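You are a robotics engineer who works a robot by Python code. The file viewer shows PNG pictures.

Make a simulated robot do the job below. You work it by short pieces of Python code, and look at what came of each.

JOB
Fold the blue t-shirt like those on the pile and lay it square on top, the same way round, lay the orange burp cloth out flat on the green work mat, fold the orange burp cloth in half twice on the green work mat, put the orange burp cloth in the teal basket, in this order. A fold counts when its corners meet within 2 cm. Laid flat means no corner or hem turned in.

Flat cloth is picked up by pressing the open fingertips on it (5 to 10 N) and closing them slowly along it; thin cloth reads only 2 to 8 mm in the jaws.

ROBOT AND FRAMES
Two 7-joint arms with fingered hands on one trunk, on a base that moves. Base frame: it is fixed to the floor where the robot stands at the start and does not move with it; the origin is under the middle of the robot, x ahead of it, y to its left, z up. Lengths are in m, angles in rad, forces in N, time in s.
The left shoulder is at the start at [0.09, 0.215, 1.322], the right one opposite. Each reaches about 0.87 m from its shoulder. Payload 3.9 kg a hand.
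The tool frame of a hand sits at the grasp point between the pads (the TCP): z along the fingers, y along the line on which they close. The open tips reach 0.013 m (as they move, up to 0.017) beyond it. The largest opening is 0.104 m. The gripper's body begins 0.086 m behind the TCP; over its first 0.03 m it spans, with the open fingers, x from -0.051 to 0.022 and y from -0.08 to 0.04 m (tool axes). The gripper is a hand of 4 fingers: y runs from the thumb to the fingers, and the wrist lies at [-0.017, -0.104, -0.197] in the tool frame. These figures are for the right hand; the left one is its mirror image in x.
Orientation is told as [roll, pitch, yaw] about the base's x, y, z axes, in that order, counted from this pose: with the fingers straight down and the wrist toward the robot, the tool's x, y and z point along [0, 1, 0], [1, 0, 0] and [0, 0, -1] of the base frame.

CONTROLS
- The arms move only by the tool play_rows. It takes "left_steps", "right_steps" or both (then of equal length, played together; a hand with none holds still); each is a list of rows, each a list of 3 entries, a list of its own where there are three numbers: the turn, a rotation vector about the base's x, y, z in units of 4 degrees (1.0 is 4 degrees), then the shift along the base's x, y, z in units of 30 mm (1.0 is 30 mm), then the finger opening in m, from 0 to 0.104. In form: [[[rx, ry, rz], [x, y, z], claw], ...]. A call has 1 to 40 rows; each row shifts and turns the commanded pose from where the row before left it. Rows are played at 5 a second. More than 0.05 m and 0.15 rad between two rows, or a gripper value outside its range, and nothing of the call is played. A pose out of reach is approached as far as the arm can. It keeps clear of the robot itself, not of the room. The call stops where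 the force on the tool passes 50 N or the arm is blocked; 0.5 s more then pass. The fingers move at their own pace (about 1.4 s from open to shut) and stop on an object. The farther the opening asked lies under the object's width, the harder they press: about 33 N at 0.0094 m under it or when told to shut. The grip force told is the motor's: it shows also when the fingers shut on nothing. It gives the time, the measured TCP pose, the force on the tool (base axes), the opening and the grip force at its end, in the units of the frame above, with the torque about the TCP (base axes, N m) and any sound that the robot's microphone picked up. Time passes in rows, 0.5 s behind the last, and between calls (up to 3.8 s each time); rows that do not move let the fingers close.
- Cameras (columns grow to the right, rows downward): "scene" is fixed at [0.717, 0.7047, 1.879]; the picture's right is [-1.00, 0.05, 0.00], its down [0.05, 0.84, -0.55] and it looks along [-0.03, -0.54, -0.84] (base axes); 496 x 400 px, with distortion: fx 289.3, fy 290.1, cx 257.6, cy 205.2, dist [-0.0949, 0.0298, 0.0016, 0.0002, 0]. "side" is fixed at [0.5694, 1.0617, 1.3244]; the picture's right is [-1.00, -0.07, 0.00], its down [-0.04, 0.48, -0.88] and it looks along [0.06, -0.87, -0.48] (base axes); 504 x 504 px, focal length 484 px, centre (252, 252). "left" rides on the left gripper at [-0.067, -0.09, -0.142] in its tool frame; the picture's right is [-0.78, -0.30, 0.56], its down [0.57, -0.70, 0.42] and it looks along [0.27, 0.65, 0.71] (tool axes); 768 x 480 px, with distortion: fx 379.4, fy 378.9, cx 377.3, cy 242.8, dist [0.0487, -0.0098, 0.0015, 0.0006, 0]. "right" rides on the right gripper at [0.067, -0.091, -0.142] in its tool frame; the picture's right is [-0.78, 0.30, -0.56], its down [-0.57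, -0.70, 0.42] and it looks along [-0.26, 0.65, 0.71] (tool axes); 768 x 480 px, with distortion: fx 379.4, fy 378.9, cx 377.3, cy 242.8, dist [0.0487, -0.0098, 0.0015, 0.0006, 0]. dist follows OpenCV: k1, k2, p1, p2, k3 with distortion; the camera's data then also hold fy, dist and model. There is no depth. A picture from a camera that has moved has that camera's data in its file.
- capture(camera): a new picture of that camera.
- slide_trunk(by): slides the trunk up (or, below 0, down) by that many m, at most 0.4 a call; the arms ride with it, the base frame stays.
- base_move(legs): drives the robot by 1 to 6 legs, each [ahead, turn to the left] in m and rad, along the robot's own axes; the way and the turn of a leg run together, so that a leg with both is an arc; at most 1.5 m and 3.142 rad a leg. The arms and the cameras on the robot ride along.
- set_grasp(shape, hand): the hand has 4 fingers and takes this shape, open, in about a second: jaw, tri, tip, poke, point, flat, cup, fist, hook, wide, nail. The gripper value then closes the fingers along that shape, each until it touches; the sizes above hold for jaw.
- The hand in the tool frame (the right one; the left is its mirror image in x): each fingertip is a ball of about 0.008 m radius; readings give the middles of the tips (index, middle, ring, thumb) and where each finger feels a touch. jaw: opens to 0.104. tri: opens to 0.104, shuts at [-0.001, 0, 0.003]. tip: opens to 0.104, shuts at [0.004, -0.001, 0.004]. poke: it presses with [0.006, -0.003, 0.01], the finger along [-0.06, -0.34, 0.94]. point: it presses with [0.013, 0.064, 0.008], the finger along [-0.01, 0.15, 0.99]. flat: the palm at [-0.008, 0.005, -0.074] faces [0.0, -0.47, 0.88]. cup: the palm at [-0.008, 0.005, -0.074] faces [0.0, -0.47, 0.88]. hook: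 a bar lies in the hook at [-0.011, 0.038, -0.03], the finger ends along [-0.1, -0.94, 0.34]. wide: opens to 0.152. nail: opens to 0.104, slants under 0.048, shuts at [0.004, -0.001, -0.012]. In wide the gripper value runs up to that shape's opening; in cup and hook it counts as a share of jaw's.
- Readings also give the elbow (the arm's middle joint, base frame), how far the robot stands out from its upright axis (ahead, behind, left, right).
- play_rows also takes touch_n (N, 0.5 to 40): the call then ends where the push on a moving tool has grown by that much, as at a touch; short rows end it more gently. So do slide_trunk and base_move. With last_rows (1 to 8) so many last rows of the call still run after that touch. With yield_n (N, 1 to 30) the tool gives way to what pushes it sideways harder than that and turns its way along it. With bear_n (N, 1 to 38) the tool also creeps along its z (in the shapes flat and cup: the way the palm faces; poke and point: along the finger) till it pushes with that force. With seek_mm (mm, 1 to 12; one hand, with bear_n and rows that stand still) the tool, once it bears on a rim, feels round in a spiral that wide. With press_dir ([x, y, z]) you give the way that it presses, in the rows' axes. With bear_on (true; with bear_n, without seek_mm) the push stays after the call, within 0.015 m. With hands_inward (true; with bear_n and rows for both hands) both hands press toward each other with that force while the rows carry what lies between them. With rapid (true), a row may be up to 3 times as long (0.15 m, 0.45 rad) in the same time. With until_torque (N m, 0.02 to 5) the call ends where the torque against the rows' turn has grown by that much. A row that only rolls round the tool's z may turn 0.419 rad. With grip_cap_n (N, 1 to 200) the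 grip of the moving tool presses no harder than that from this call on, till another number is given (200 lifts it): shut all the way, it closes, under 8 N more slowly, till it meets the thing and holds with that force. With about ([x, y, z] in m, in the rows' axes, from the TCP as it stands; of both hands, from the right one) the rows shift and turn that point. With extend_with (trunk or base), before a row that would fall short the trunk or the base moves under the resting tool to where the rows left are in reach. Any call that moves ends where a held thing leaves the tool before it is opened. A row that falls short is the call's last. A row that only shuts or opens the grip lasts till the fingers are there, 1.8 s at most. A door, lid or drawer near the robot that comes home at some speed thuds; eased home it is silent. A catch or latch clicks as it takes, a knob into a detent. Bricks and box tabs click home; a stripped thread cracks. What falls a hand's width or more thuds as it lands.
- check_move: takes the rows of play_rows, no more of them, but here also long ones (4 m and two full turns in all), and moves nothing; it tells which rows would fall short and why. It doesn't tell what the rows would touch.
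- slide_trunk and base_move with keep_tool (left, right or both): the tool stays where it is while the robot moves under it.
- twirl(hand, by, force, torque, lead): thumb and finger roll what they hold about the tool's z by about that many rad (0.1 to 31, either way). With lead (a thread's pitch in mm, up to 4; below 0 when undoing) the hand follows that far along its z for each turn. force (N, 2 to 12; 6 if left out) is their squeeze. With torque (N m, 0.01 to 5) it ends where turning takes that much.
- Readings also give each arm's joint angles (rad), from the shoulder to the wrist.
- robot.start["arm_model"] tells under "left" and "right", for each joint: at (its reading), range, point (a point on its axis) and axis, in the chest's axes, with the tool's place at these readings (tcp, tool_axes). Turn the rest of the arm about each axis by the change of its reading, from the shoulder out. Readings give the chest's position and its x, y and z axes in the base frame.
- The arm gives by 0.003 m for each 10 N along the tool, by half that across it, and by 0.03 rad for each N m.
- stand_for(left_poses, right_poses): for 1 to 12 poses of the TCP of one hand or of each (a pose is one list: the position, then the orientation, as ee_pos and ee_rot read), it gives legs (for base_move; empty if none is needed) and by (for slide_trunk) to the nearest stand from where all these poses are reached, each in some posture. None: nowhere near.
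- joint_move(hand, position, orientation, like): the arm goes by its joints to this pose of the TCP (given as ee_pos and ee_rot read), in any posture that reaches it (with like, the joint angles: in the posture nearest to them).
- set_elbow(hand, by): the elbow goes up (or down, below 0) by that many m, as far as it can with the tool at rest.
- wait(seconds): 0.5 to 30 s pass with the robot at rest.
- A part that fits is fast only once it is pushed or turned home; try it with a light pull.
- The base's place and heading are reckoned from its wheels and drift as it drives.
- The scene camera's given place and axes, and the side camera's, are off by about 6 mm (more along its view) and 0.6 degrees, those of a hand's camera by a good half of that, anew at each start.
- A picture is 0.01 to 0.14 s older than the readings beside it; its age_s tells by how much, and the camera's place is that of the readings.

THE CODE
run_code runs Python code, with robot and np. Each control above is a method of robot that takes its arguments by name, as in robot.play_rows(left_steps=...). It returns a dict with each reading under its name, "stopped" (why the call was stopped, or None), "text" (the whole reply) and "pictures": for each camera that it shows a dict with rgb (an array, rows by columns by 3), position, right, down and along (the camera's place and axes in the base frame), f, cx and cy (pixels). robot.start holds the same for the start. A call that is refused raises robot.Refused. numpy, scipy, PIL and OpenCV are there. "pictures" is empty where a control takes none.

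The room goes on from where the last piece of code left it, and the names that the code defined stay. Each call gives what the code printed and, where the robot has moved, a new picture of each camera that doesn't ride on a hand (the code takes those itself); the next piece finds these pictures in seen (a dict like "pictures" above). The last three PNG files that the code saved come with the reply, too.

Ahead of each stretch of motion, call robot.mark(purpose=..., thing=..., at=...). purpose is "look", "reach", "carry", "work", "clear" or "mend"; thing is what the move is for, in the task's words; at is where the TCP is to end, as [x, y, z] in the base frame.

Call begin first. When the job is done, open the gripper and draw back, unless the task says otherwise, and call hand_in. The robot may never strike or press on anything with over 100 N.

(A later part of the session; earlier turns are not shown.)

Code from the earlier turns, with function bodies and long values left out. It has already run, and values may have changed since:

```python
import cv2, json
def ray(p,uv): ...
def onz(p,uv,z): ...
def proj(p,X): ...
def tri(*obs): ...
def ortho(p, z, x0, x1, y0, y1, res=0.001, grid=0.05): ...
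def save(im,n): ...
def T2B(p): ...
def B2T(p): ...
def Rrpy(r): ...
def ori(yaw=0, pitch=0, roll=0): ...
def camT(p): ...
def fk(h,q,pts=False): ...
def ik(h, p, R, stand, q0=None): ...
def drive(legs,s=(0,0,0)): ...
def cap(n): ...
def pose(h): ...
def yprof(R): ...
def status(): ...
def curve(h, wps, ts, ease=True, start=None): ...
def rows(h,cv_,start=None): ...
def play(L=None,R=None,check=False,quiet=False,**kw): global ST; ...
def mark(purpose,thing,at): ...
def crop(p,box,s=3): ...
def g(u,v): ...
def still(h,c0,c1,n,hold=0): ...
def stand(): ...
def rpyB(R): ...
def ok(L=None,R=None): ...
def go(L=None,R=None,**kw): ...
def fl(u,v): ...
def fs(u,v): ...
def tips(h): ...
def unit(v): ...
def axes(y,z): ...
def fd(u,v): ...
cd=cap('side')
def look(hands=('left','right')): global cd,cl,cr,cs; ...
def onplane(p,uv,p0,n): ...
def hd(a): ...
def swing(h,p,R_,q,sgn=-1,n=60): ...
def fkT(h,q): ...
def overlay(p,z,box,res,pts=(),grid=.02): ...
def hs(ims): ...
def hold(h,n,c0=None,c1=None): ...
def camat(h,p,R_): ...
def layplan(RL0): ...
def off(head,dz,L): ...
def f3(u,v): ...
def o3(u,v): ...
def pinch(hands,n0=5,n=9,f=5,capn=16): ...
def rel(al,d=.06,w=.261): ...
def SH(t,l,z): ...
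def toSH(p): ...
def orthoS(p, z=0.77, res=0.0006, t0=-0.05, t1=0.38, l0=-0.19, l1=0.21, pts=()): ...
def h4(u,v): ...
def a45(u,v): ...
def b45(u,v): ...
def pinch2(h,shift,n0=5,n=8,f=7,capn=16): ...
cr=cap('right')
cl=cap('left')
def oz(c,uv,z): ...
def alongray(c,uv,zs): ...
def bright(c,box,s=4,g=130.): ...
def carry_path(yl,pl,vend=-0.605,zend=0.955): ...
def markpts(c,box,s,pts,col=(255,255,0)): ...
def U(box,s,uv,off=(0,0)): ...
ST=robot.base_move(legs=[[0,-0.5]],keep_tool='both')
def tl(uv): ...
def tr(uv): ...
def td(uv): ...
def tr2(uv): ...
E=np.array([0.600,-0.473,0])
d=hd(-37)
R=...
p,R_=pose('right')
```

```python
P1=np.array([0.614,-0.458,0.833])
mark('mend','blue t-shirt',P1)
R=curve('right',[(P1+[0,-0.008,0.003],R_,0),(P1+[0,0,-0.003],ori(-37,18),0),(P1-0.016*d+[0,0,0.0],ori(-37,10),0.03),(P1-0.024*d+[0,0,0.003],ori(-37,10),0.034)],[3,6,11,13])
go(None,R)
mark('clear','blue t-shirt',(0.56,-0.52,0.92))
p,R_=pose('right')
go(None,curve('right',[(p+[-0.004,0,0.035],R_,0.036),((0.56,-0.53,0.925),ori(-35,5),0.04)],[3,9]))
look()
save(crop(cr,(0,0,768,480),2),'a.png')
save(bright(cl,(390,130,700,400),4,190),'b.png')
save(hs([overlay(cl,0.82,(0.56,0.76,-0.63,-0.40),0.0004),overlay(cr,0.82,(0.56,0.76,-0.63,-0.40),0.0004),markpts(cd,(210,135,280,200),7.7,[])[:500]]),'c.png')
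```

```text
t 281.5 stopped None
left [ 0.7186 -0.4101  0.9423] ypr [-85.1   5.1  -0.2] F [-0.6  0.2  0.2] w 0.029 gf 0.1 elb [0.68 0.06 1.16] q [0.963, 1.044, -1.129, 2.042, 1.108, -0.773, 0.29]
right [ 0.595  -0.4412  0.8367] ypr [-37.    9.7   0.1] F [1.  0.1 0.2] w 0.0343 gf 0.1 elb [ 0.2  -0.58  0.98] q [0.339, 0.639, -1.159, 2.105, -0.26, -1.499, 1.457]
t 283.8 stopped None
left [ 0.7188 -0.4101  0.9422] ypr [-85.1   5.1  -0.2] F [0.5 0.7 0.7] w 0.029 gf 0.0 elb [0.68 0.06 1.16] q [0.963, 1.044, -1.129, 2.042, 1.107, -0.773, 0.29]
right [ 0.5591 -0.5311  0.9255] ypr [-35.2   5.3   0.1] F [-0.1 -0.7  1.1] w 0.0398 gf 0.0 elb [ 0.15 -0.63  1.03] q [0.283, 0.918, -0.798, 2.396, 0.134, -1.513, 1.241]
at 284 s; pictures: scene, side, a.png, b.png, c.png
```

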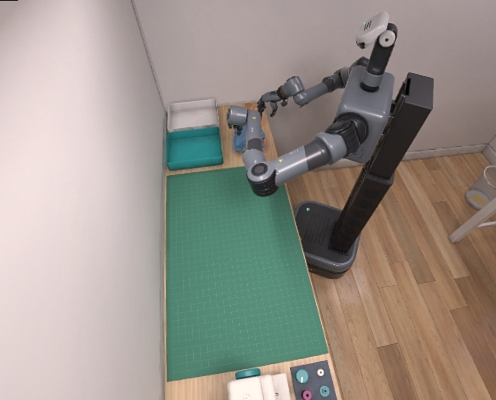

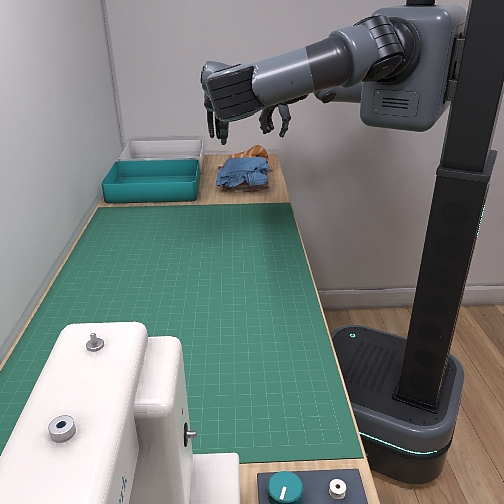

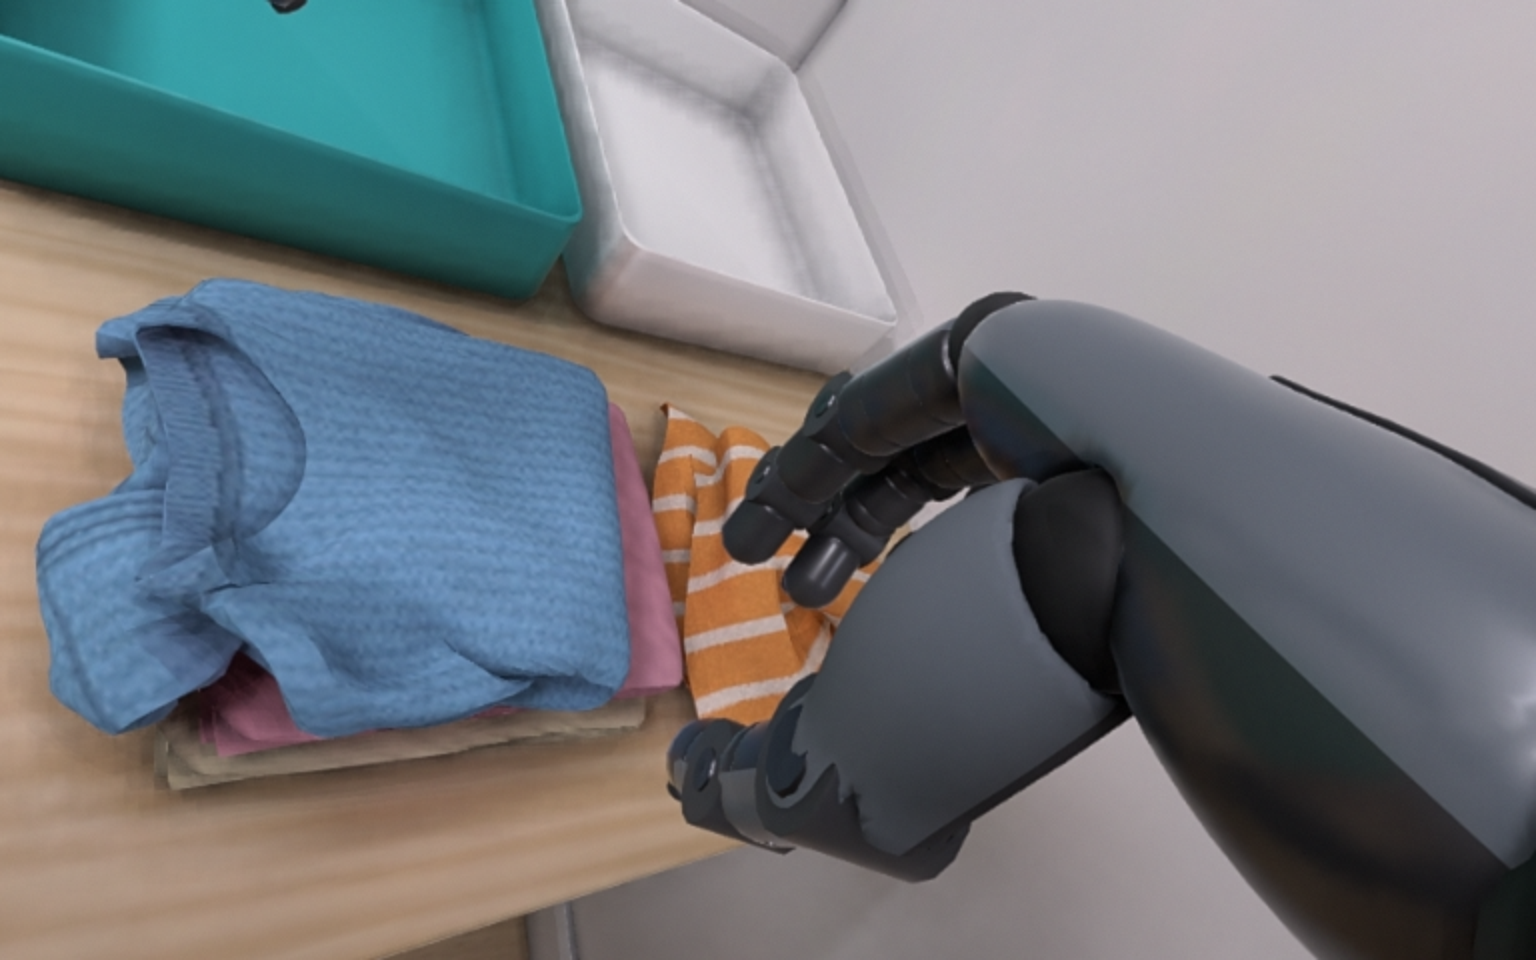

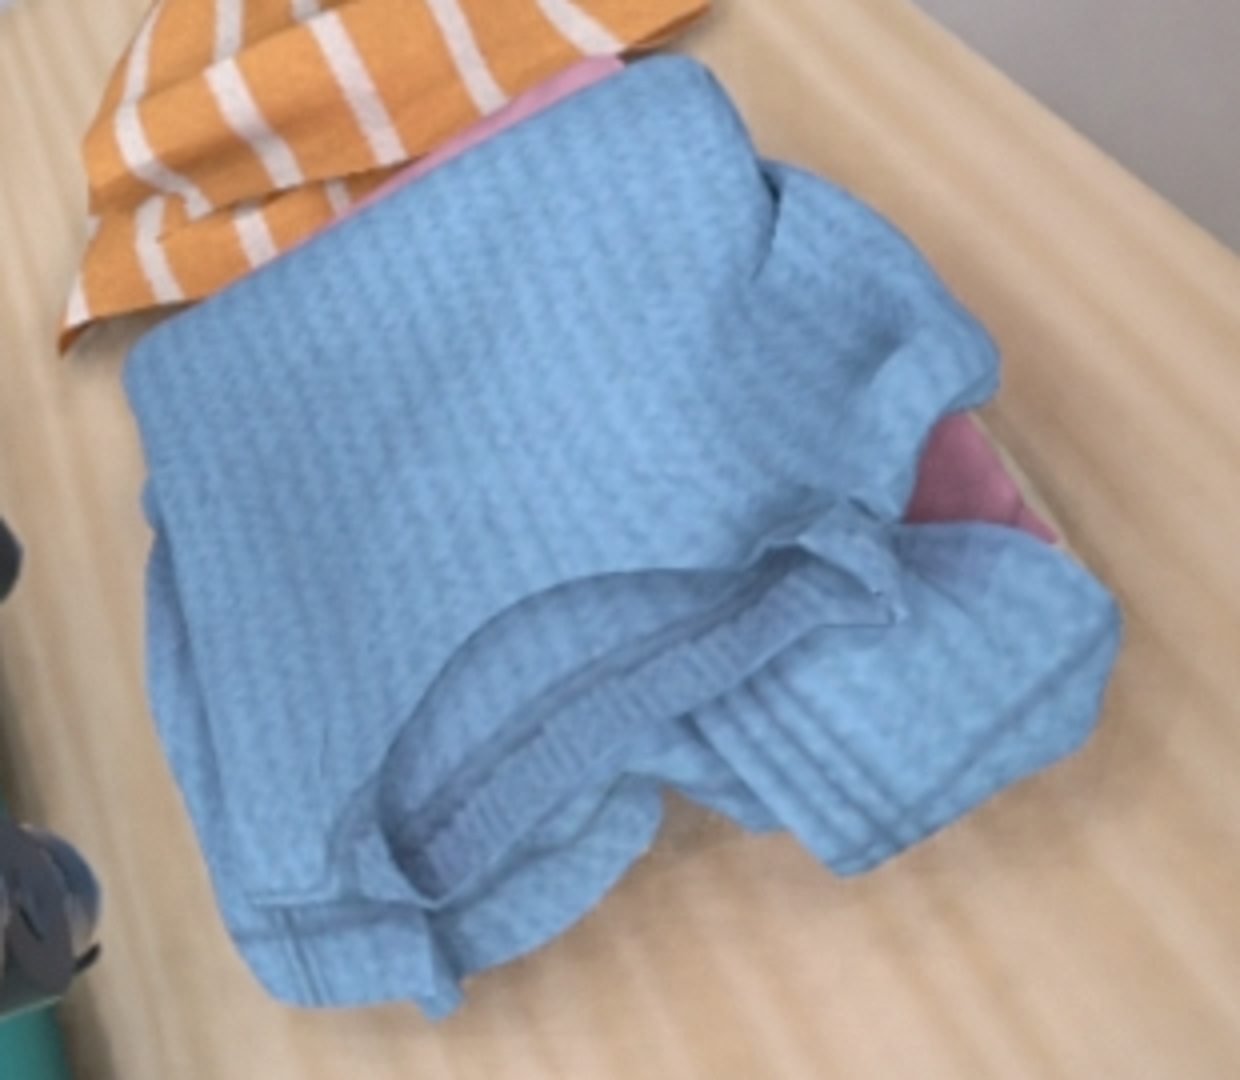

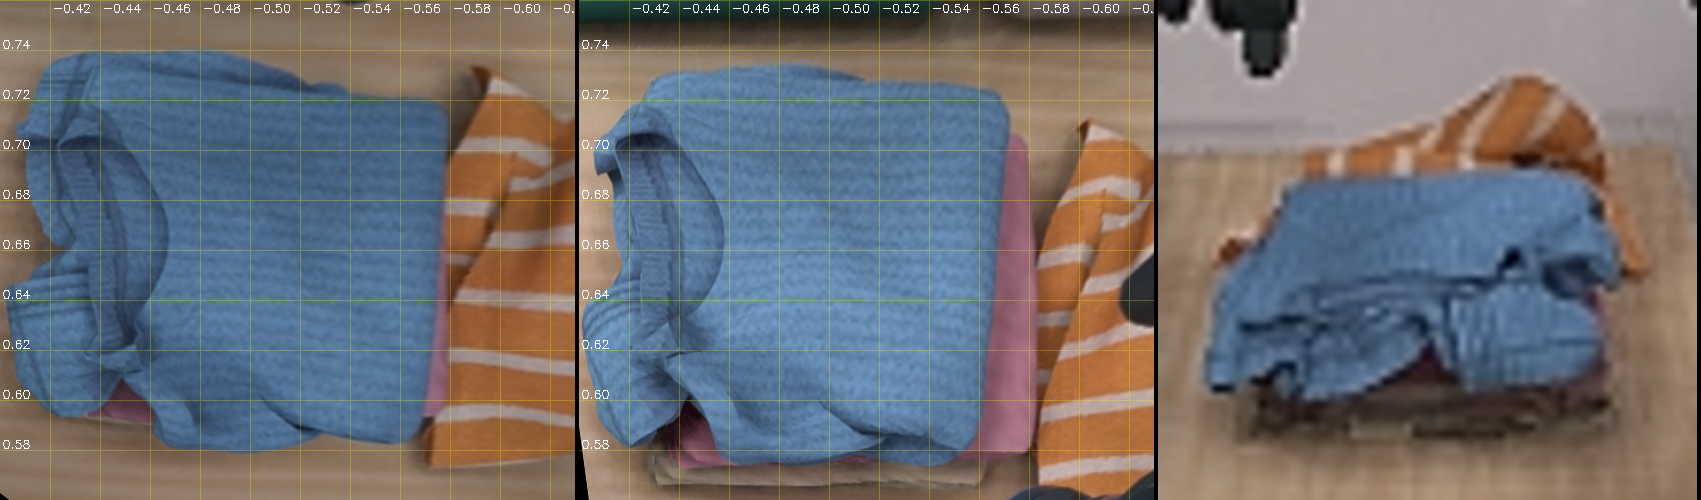

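```python
for nm,a,b in (('near neck tip',(905,618),(137,578)),('kink',(905,515),(200,598)),('kink2',(940,412),(245,645)),('A',(995,395),(305,730)),('far neck',(435,908),(137,337)),('far shoulder',(255,905),(192,290)),('hem far curl',(435,1018),(98,335)),('flap corner',(845,877),(40,535)),('hem near corner',(1085,742),(52,695)),('hem stitch',(1122,625),(112,735)),('fold far',(125,365),(600,378)),('fold near',(695,55),(625,680))):
    print(nm,tri(tl(a),tr2(b)))
save(bright(cl,(430,300,560,400),10,190),'a.png')
save(bright(cr,(10,130,200,400),4.5,200),'b.png')
clS,crS=cl,cr
```

```text
near neck tip (array([ 0.6165, -0.4229,  0.8367]), [array([7.4, 2.7]), array([ 8., -5.])])
kink (array([ 0.6087, -0.4348,  0.8419]), [array([6.7, 2.3]), array([ 7. , -4.7])])
kink2 (array([ 0.596 , -0.4448,  0.8443]), [array([8.9, 2.6]), array([ 8.8, -6.6])])
A (array([ 0.5821, -0.4629,  0.8112]), [array([7., 2.]), array([ 6.4, -5.4])])
far neck (array([ 0.6987, -0.4172,  0.8257]), [array([5.2, 3. ]), array([ 6.1, -3.2])])
far shoulder (array([ 0.7276, -0.4306,  0.8213]), [array([8. , 4.6]), array([ 8.8, -5.4])])
hem far curl (array([ 0.7105, -0.4079,  0.8081]), [array([4.7, 2.9]), array([ 5.7, -2.8])])
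flap corner (array([ 0.6424, -0.4033,  0.8072]), [array([7.7, 3.4]), array([ 8.8, -4.8])])
hem near corner (array([ 0.6024, -0.4108,  0.7978]), [array([10.6,  3.5]), array([11.2, -7.5])])
hem stitch (array([ 0.589 , -0.423 ,  0.8027]), [array([9.8, 2.9]), array([10. , -7.2])])
fold far (array([ 0.717 , -0.5688,  0.8239]), [array([0.8, 0.5]), array([ 0.8, -0.6])])
fold near (array([ 0.5829, -0.5558,  0.8235]), [array([2. , 0.8]), array([ 1.7, -1.6])])
at 284 s; pictures: a.png, b.png
```

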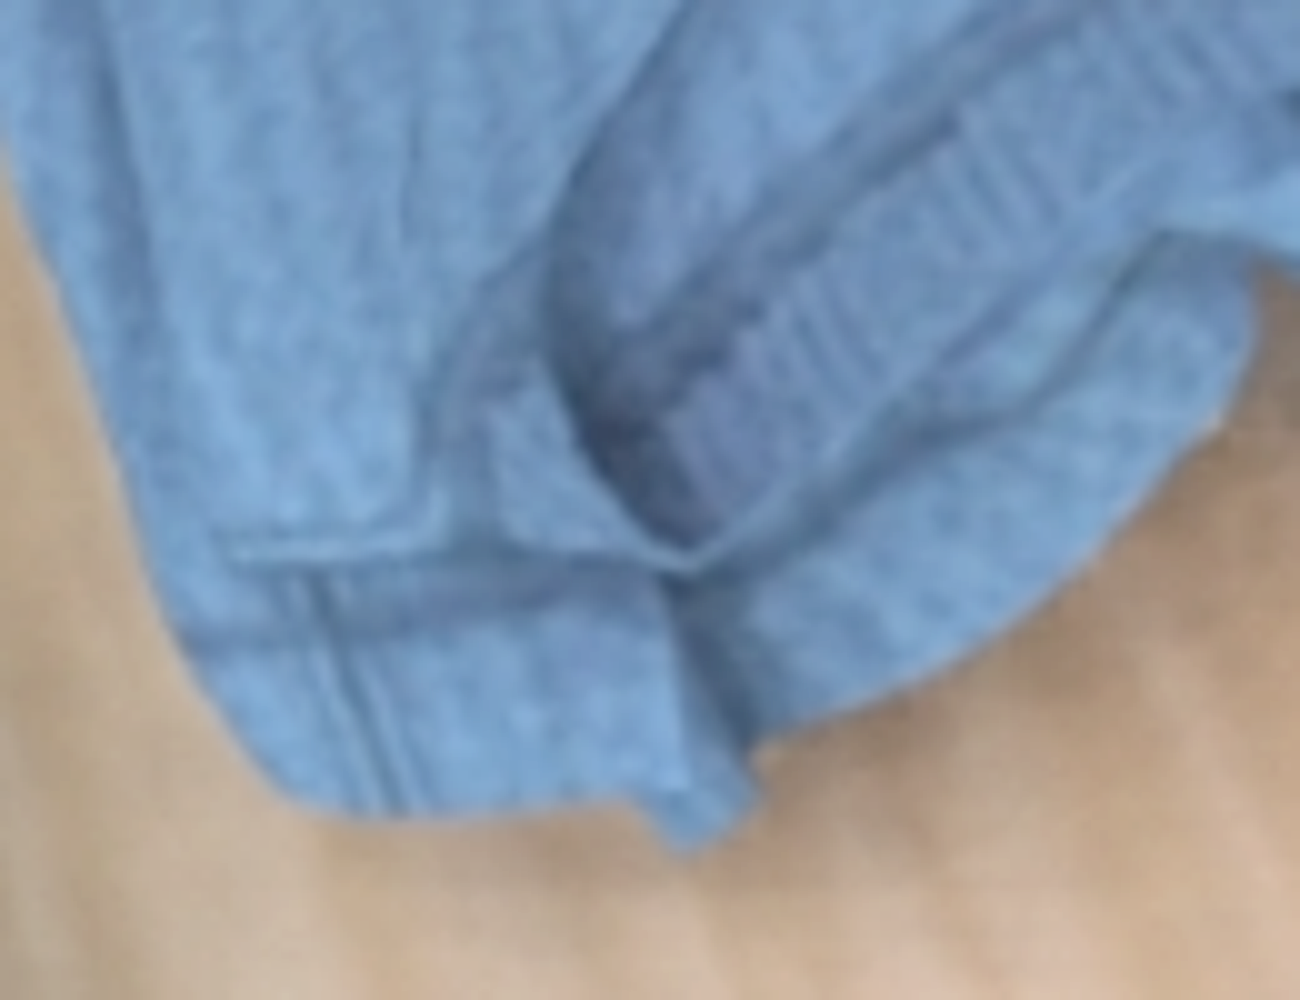

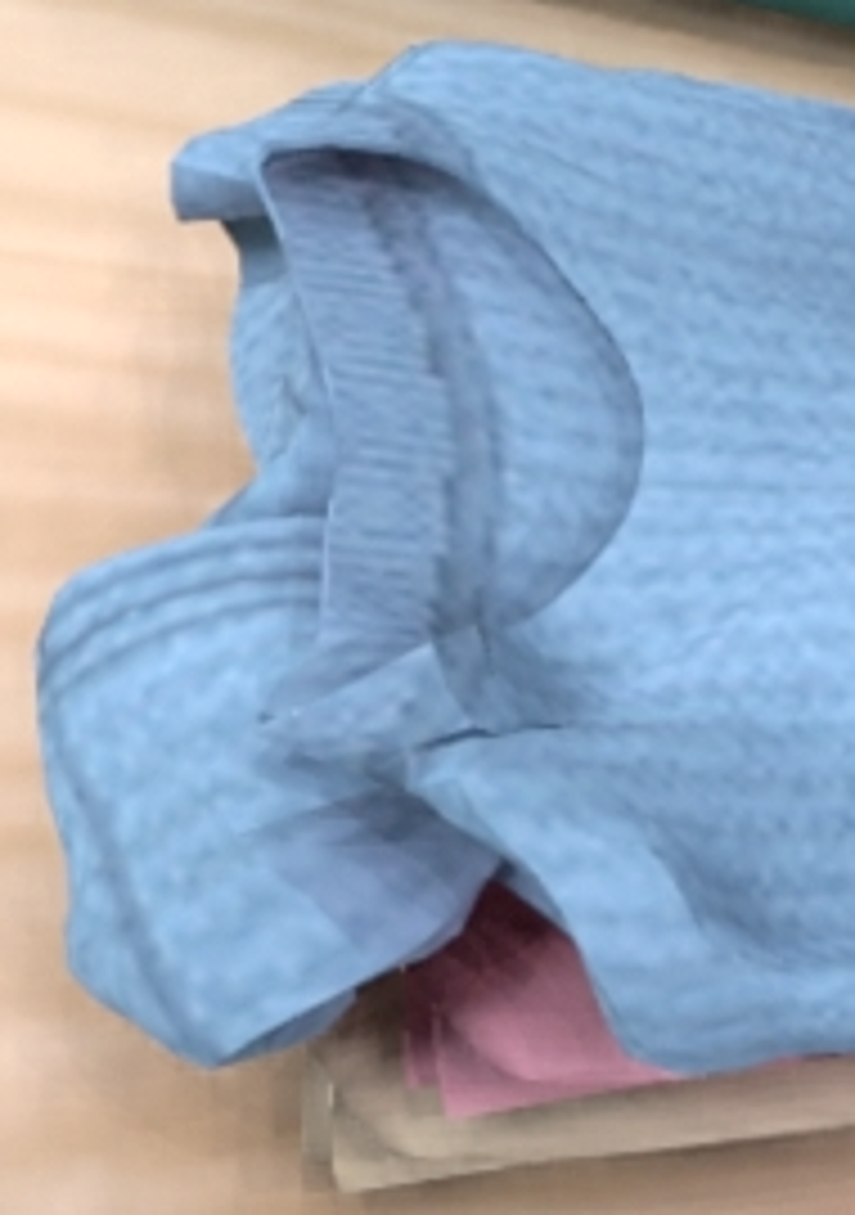

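```python
dL=hd(-100);dR=hd(-40)
EL=np.array([0.716,-0.427,0]);ER=np.array([0.598,-0.447,0])
mark('mend','blue t-shirt',ER+0.01*dR+[0,0,0.87])
L=curve('left',[(EL+0.005*dL+[0,0,0.862],ori(-100,20),0.042)],[9])
R=curve('right',[(ER+0.002*dR+[0,0,0.878],ori(-40,20),0.044)],[9])
go(L,R)
look();print(tips('left'),tips('right'))
save(bright(cl,(300,170,700,480),3.2,190),'a.png')
save(bright(cr,(130,150,530,480),3.2,230),'b.png')
```

```text
t 285.9 stopped None
left [ 0.7145 -0.4317  0.8606] ypr [-99.5  19.7   0.2] F [ 0.1 -0.3 -1.3] w 0.0403 gf 0.0 elb [0.67 0.05 1.12] q [0.859, 0.949, -1.187, 1.819, 1.567, -0.403, -0.473]
right [ 0.6012 -0.4475  0.8797] ypr [-40.2  20.    0.1] F [-0.8  0.2 -0.3] w 0.0435 gf 0.1 elb [ 0.2  -0.57  0.98] q [0.354, 0.623, -1.19, 2.131, -0.449, -1.583, 1.506]
[[ 0.7011 -0.4577  0.8668]
 [ 0.7212 -0.4623  0.8664]
 [ 0.7414 -0.4636  0.8704]
 [ 0.7191 -0.4063  0.8484]] [[ 0.629  -0.4592  0.8857]
 [ 0.6154 -0.475   0.8855]
 [ 0.6018 -0.4886  0.89  ]
 [ 0.5798 -0.4294  0.8663]]
at 286 s; pictures: scene, side, a.png, b.png
```

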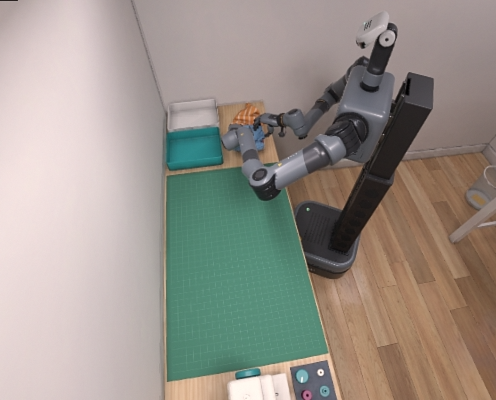

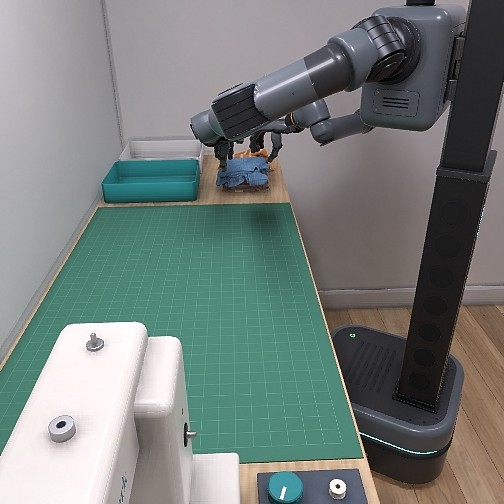

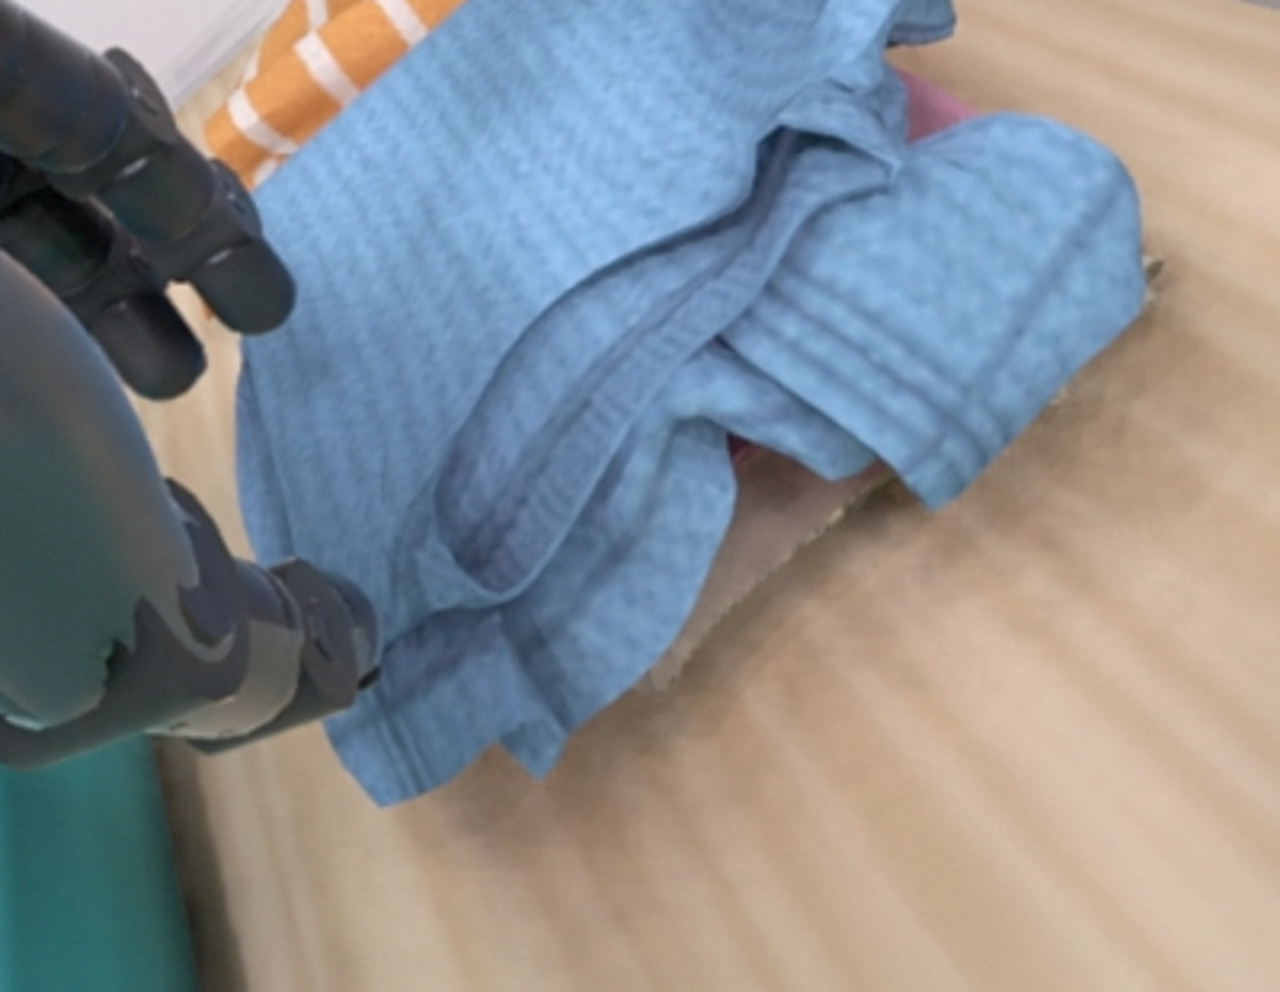

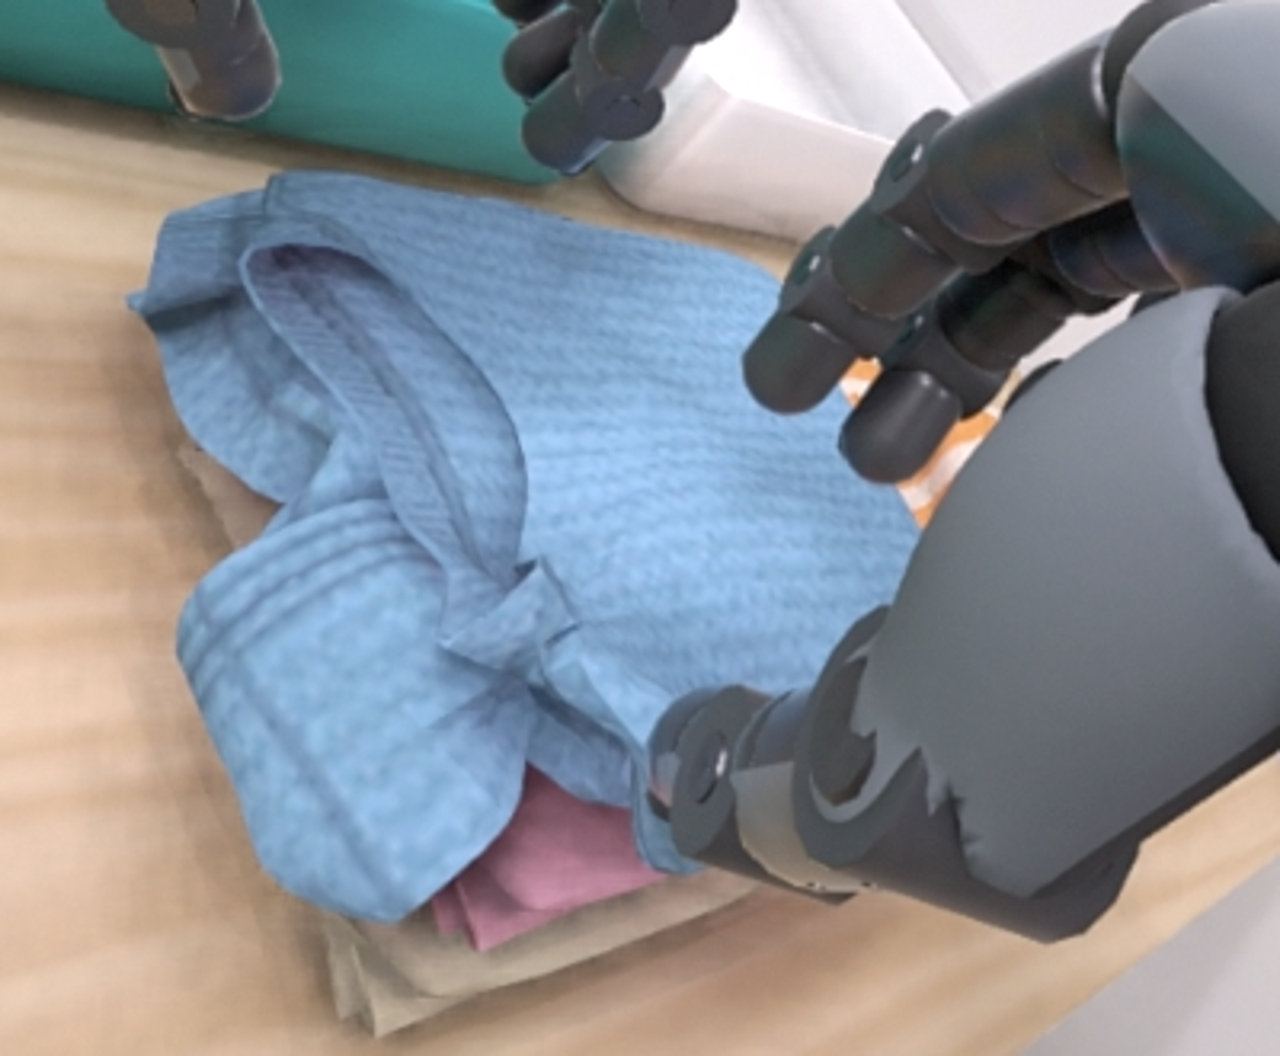

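```python
def a1(uv): return (clS,U((390,130),4,uv))
def a2(uv): return (cl,U((300,170),3.2,uv))
def b2(uv): return (cr,U((130,150),3.2,uv))
def b1(uv): return (crS,U((10,130),4.5,uv))
for nm,o in (('far hem seam end',(a1((320,1007)),a2((410,797)),b2((163,225)))),('far curl',(a1((435,1018)),a2((540,777)),b2((130,300)))),('far neck',(a1((435,908)),a2((497,600)),b2((240,262)))),('far sh',(a1((255,905)),b2((272,178)))),('flap corner',(a1((845,877)),a2((935,510)),b2((185,600)))),('near neck',(a1((905,618)),a2((900,165)),b2((443,643)))),('under layer',(a1((760,833)),a2((832,480)))),('near hem stitch',(a1((1122,625)),a2((1135,170)),b2((392,920)))),('near hem corner',(a1((1085,742)),a2((1143,305)),b2((265,872))))):
    print(nm,tri(*o), tri(*o[:2])[0])
print(tri(b2((180,100)),(cl,proj(cl,tips('left')[3:4])[0])),tips('left')[3],proj(cr,tips('left'))*3.2-np.array([130,150])*3.2)
```

```text
far hem seam end (array([ 0.7345, -0.4223,  0.7968]), [array([1.9, 2.9]), array([3.6, 5.3]), array([ 8.4, -2. ])]) [ 0.734  -0.4235  0.8001]
far curl (array([ 0.7152, -0.4137,  0.7936]), [array([2.9, 2.6]), array([2.5, 5.9]), array([ 8.6, -2.1])]) [ 0.7149 -0.4149  0.7966]
far neck (array([ 0.7006, -0.4191,  0.823 ]), [array([2.9, 2.7]), array([2.3, 5.3]), array([ 8.2, -2.2])]) [ 0.7005 -0.4204  0.8253]
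far sh (array([ 0.7361, -0.4375,  0.8111]), [array([1. , 4.6]), array([5.3, 0.6])]) [ 0.7361 -0.4375  0.8111]
flap corner (array([ 0.6446, -0.4074,  0.7988]), [array([2.7, 3. ]), array([1.9, 3.1]), array([ 7.4, -2.1])]) [ 0.6445 -0.4095  0.7987]
near neck (array([ 0.6167, -0.4275,  0.8316]), [array([3.6, 0.3]), array([3.8, 5.5]), array([ 6.9, -4.8])]) [ 0.6183 -0.4254  0.8379]
under layer (array([ 0.6518, -0.4187,  0.8046]), [array([ 0.6, -0. ]), array([-0.8,  0.2])]) [ 0.6518 -0.4187  0.8046]
near hem stitch (array([ 0.5888, -0.427 ,  0.8016]), [array([ 5.4, -1.7]), array([6.1, 7.3]), array([ 7.7, -8.5])]) [ 0.5936 -0.4218  0.8142]
near hem corner (array([ 0.6027, -0.4154,  0.7928]), [array([5.4, 0.4]), array([5.9, 7.2]), array([10. , -7.5])]) [ 0.6058 -0.4126  0.8033]
(array([ 0.7171, -0.402 ,  0.8461]), [array([ 7.8, -5. ]), array([9.9, 7.7])]) [ 0.7191 -0.4063  0.8484] [[556.4919 131.2957]
 [539.6504  69.43  ]
 [522.5448  -6.3924]
 [231.7889  71.6057]]
at 286 s; pictures: none, as the robot has not moved
```

```python
def byThumb(T,R_,w): return np.array(T)-R_@np.array([0,-(w/2+0.008),0.002])
dL=hd(-105);H=np.array([0.727,-0.418,0]);RLs=ori(-105,40);RRs=ori(-50,40)
def TL(s,z,w): return (byThumb(H+s*dL+[0,0,z],RLs,w),RLs,w)
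def TR(T,w): return (byThumb(T,RRs,w),RRs,w)
L=curve('left',[(byThumb(H-0.026*dL+[0,0,0.815],ori(-103,33),0.07),ori(-103,33),0.07),TL(-0.020,0.786,0.08),TL(0.006,0.785,0.08)],[5,9,13])
R=curve('right',[(byThumb((0.607,-0.385,0.83),ori(-47,33),0.075),ori(-47,33),0.075),TR((0.618,-0.386,0.786),0.09),TR((0.622,-0.415,0.785),0.09)],[5,9,13])
print(L[-1][0],R[-1][0])
mark('mend','blue t-shirt',R[-1][0])
go(L,R)
look();print(tips('left'),tips('right'))
save(crop(cl,(0,0,768,480),2),'a.png')
save(crop(cr,(0,0,768,480),2),'b.png')
save(crop(cd,(195,120,305,205),10),'c.png')
```

```text
[ 0.7163 -0.4581  0.8174] [ 0.6473 -0.4451  0.8206]
t 288.8 stopped None
left [ 0.7169 -0.4579  0.8175] ypr [-105.    39.9   -0.2] F [-0.5  1.3 -0.2] w 0.0816 gf 0.1 elb [0.61 0.02 1.01] q [0.546, 0.609, -0.723, 1.395, 2.155, -0.717, -1.457]
right [ 0.6471 -0.4472  0.8184] ypr [-49.7  39.6  -0.2] F [ 0.1 -0.   0. ] w 0.0896 gf 0.1 elb [ 0.25 -0.53  0.96] q [0.421, 0.391, -1.354, 1.599, -0.817, -1.627, 1.85]
['right_touch: [-, -, -, [-0.0051, -0.0523, 0.0089]]']
[[ 0.6963 -0.4927  0.845 ]
 [ 0.7168 -0.4995  0.8449]
 [ 0.7393 -0.5034  0.8474]
 [ 0.7261 -0.4231  0.7842]] [[ 0.6836 -0.472   0.8488]
 [ 0.6663 -0.488   0.849 ]
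 [ 0.6475 -0.5008  0.8514]
 [ 0.6212 -0.4177  0.7814]]
at 289 s; pictures: scene, side, a.png, b.png, c.png
```

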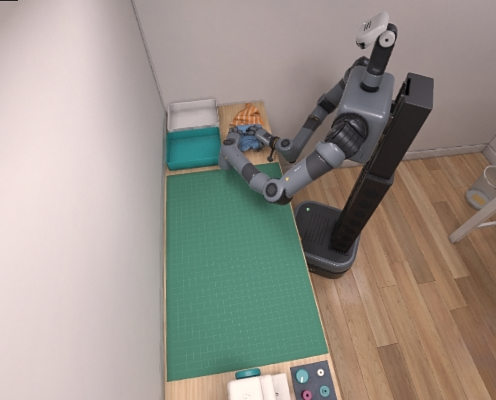

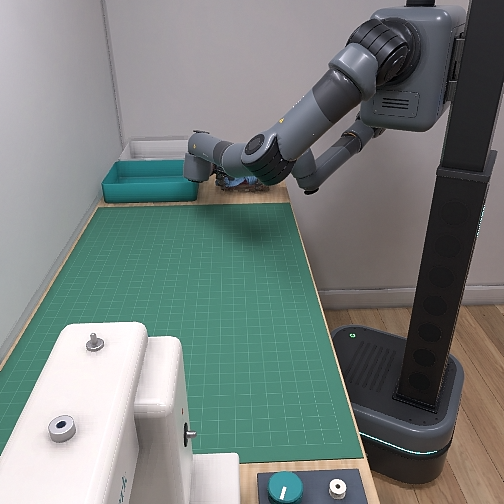

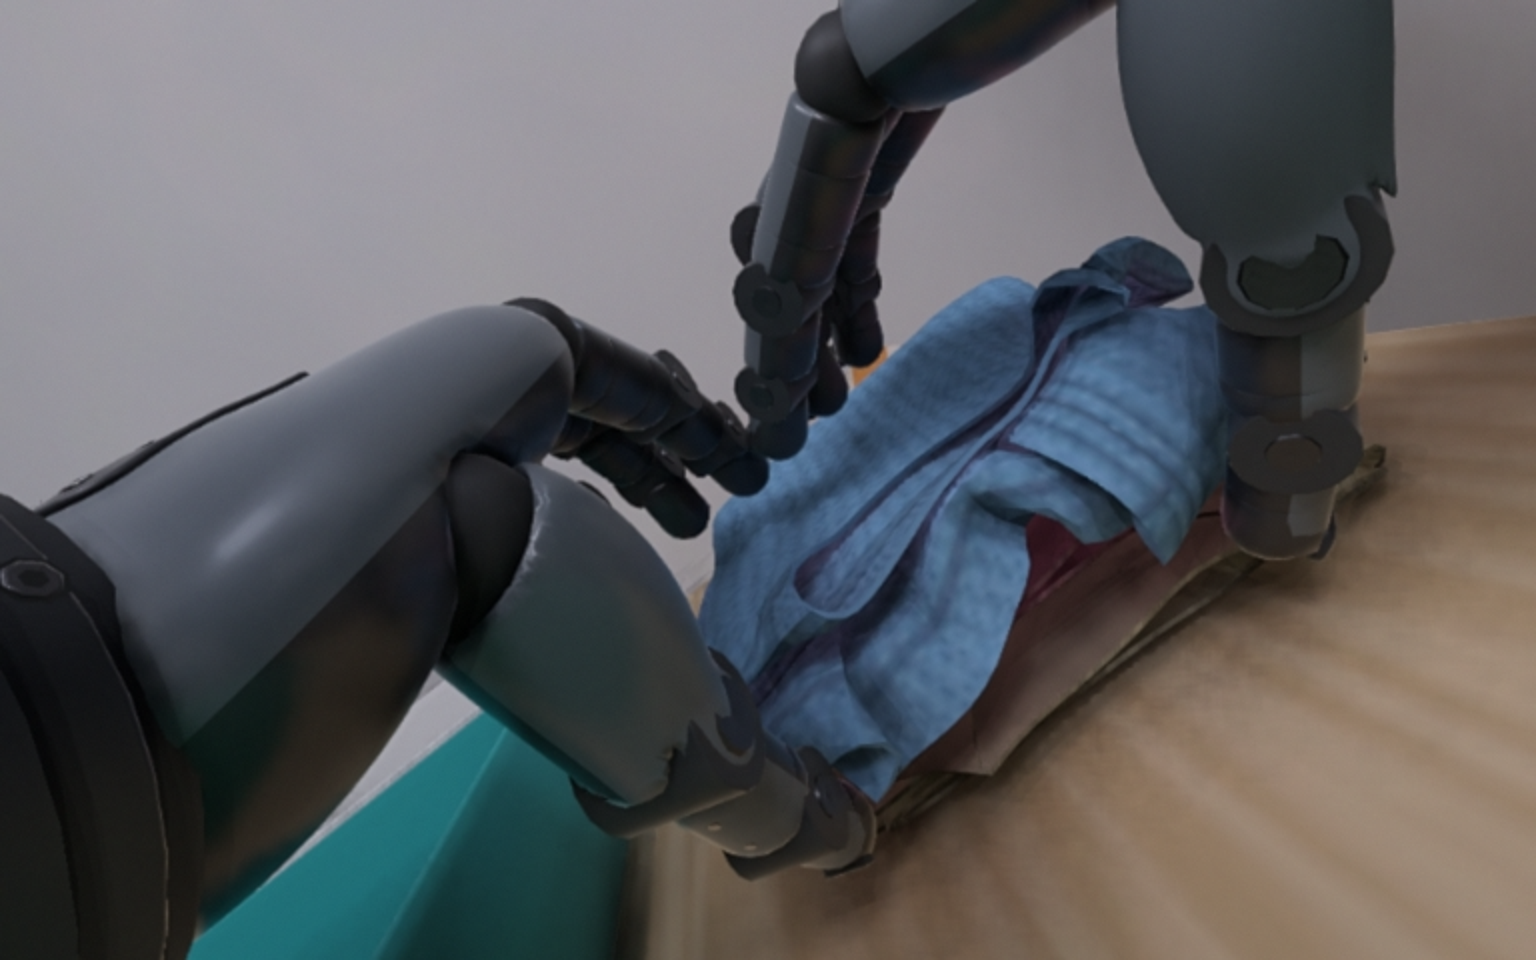

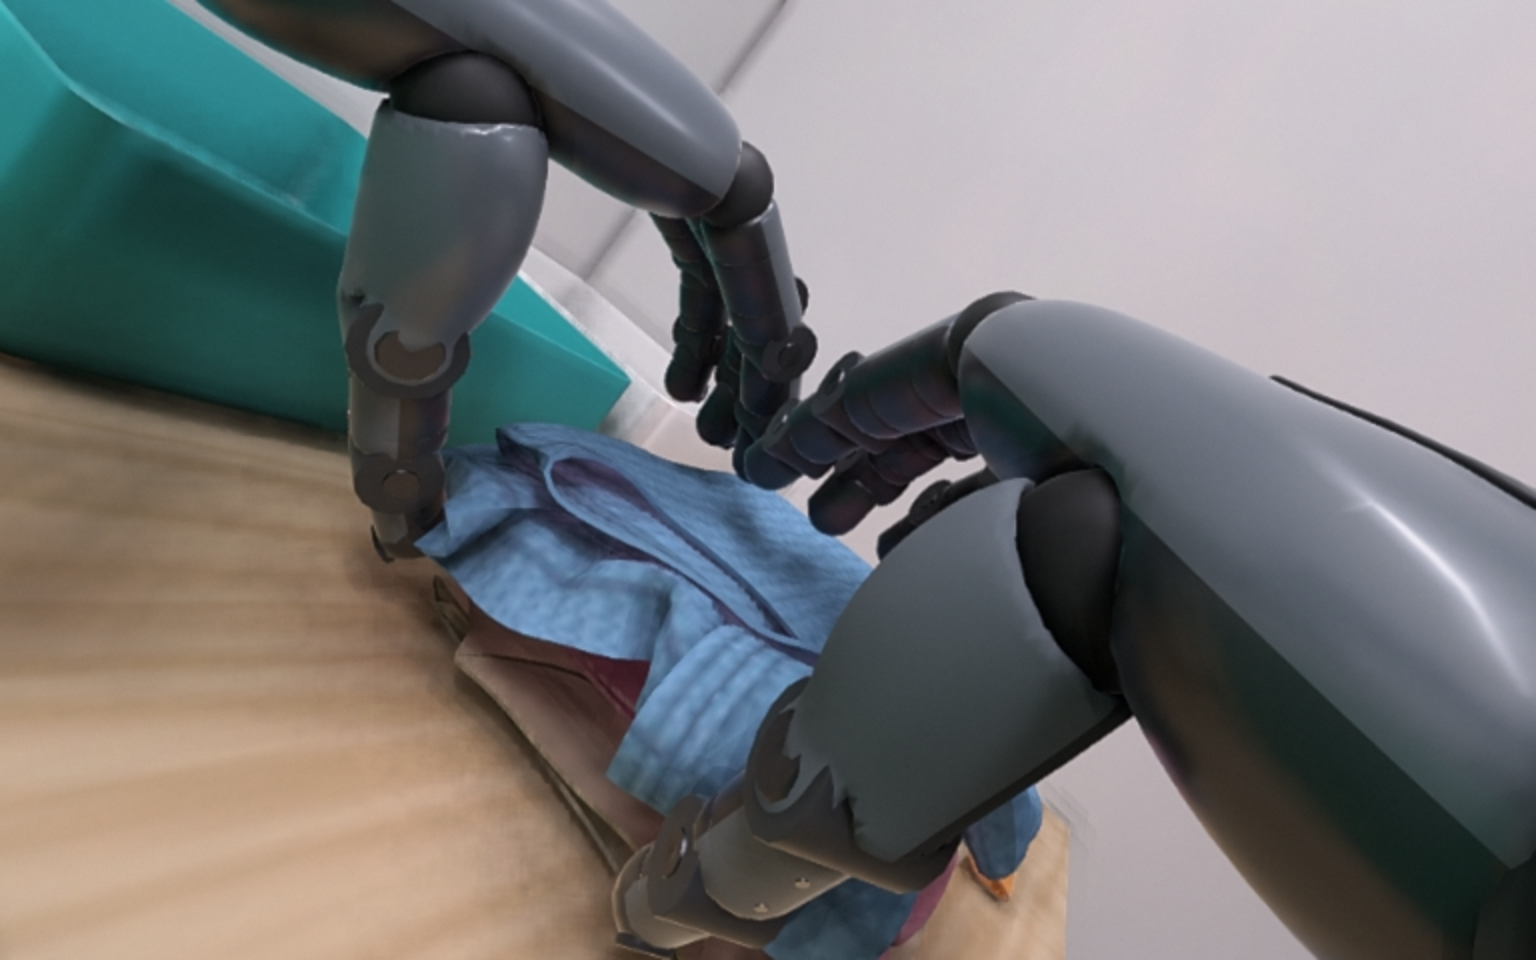

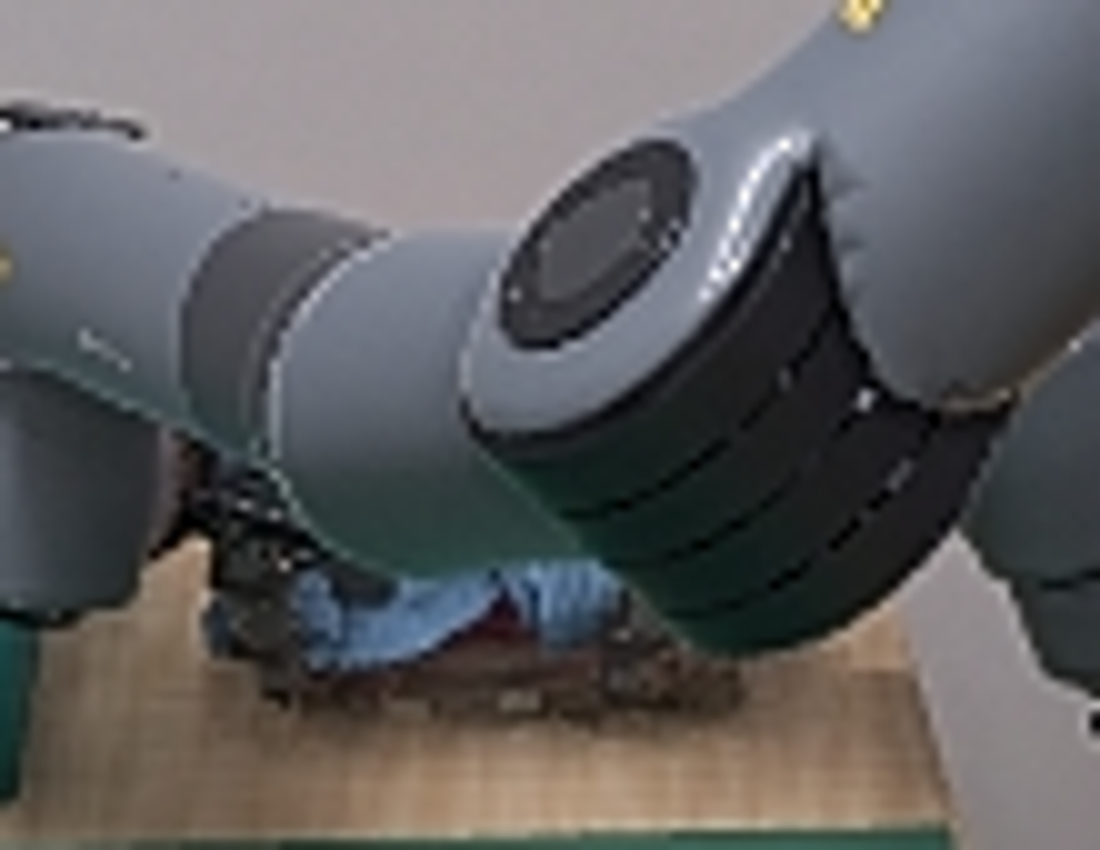

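```python
def bm(c,box,s,g,pts):
    im=np.ascontiguousarray(bright(c,box,s,g))
    for q in pts:
        uv=proj(c,np.array([q],float))[0];r=0.008*c['f']/((q-c['position'])@c['along'])*s
        cv2.circle(im,(int((uv[0]+.5-box[0])*s),int((uv[1]+.5-box[1])*s)),int(r),(255,255,0),1)
    return im
tp=[tips('left')[3],tips('right')[3]]
save(hs([bm(cr,(160,190,290,340),6,130,tp),bm(cl,(360,300,490,450),6,130,tp)]),'a.png')
save(hs([bm(cl,(550,130,700,300),5.3,130,tp),bm(cr,(280,310,430,480),5.3,130,tp)]),'b.png')
```

```text
at 289 s; pictures: a.png, b.png
```

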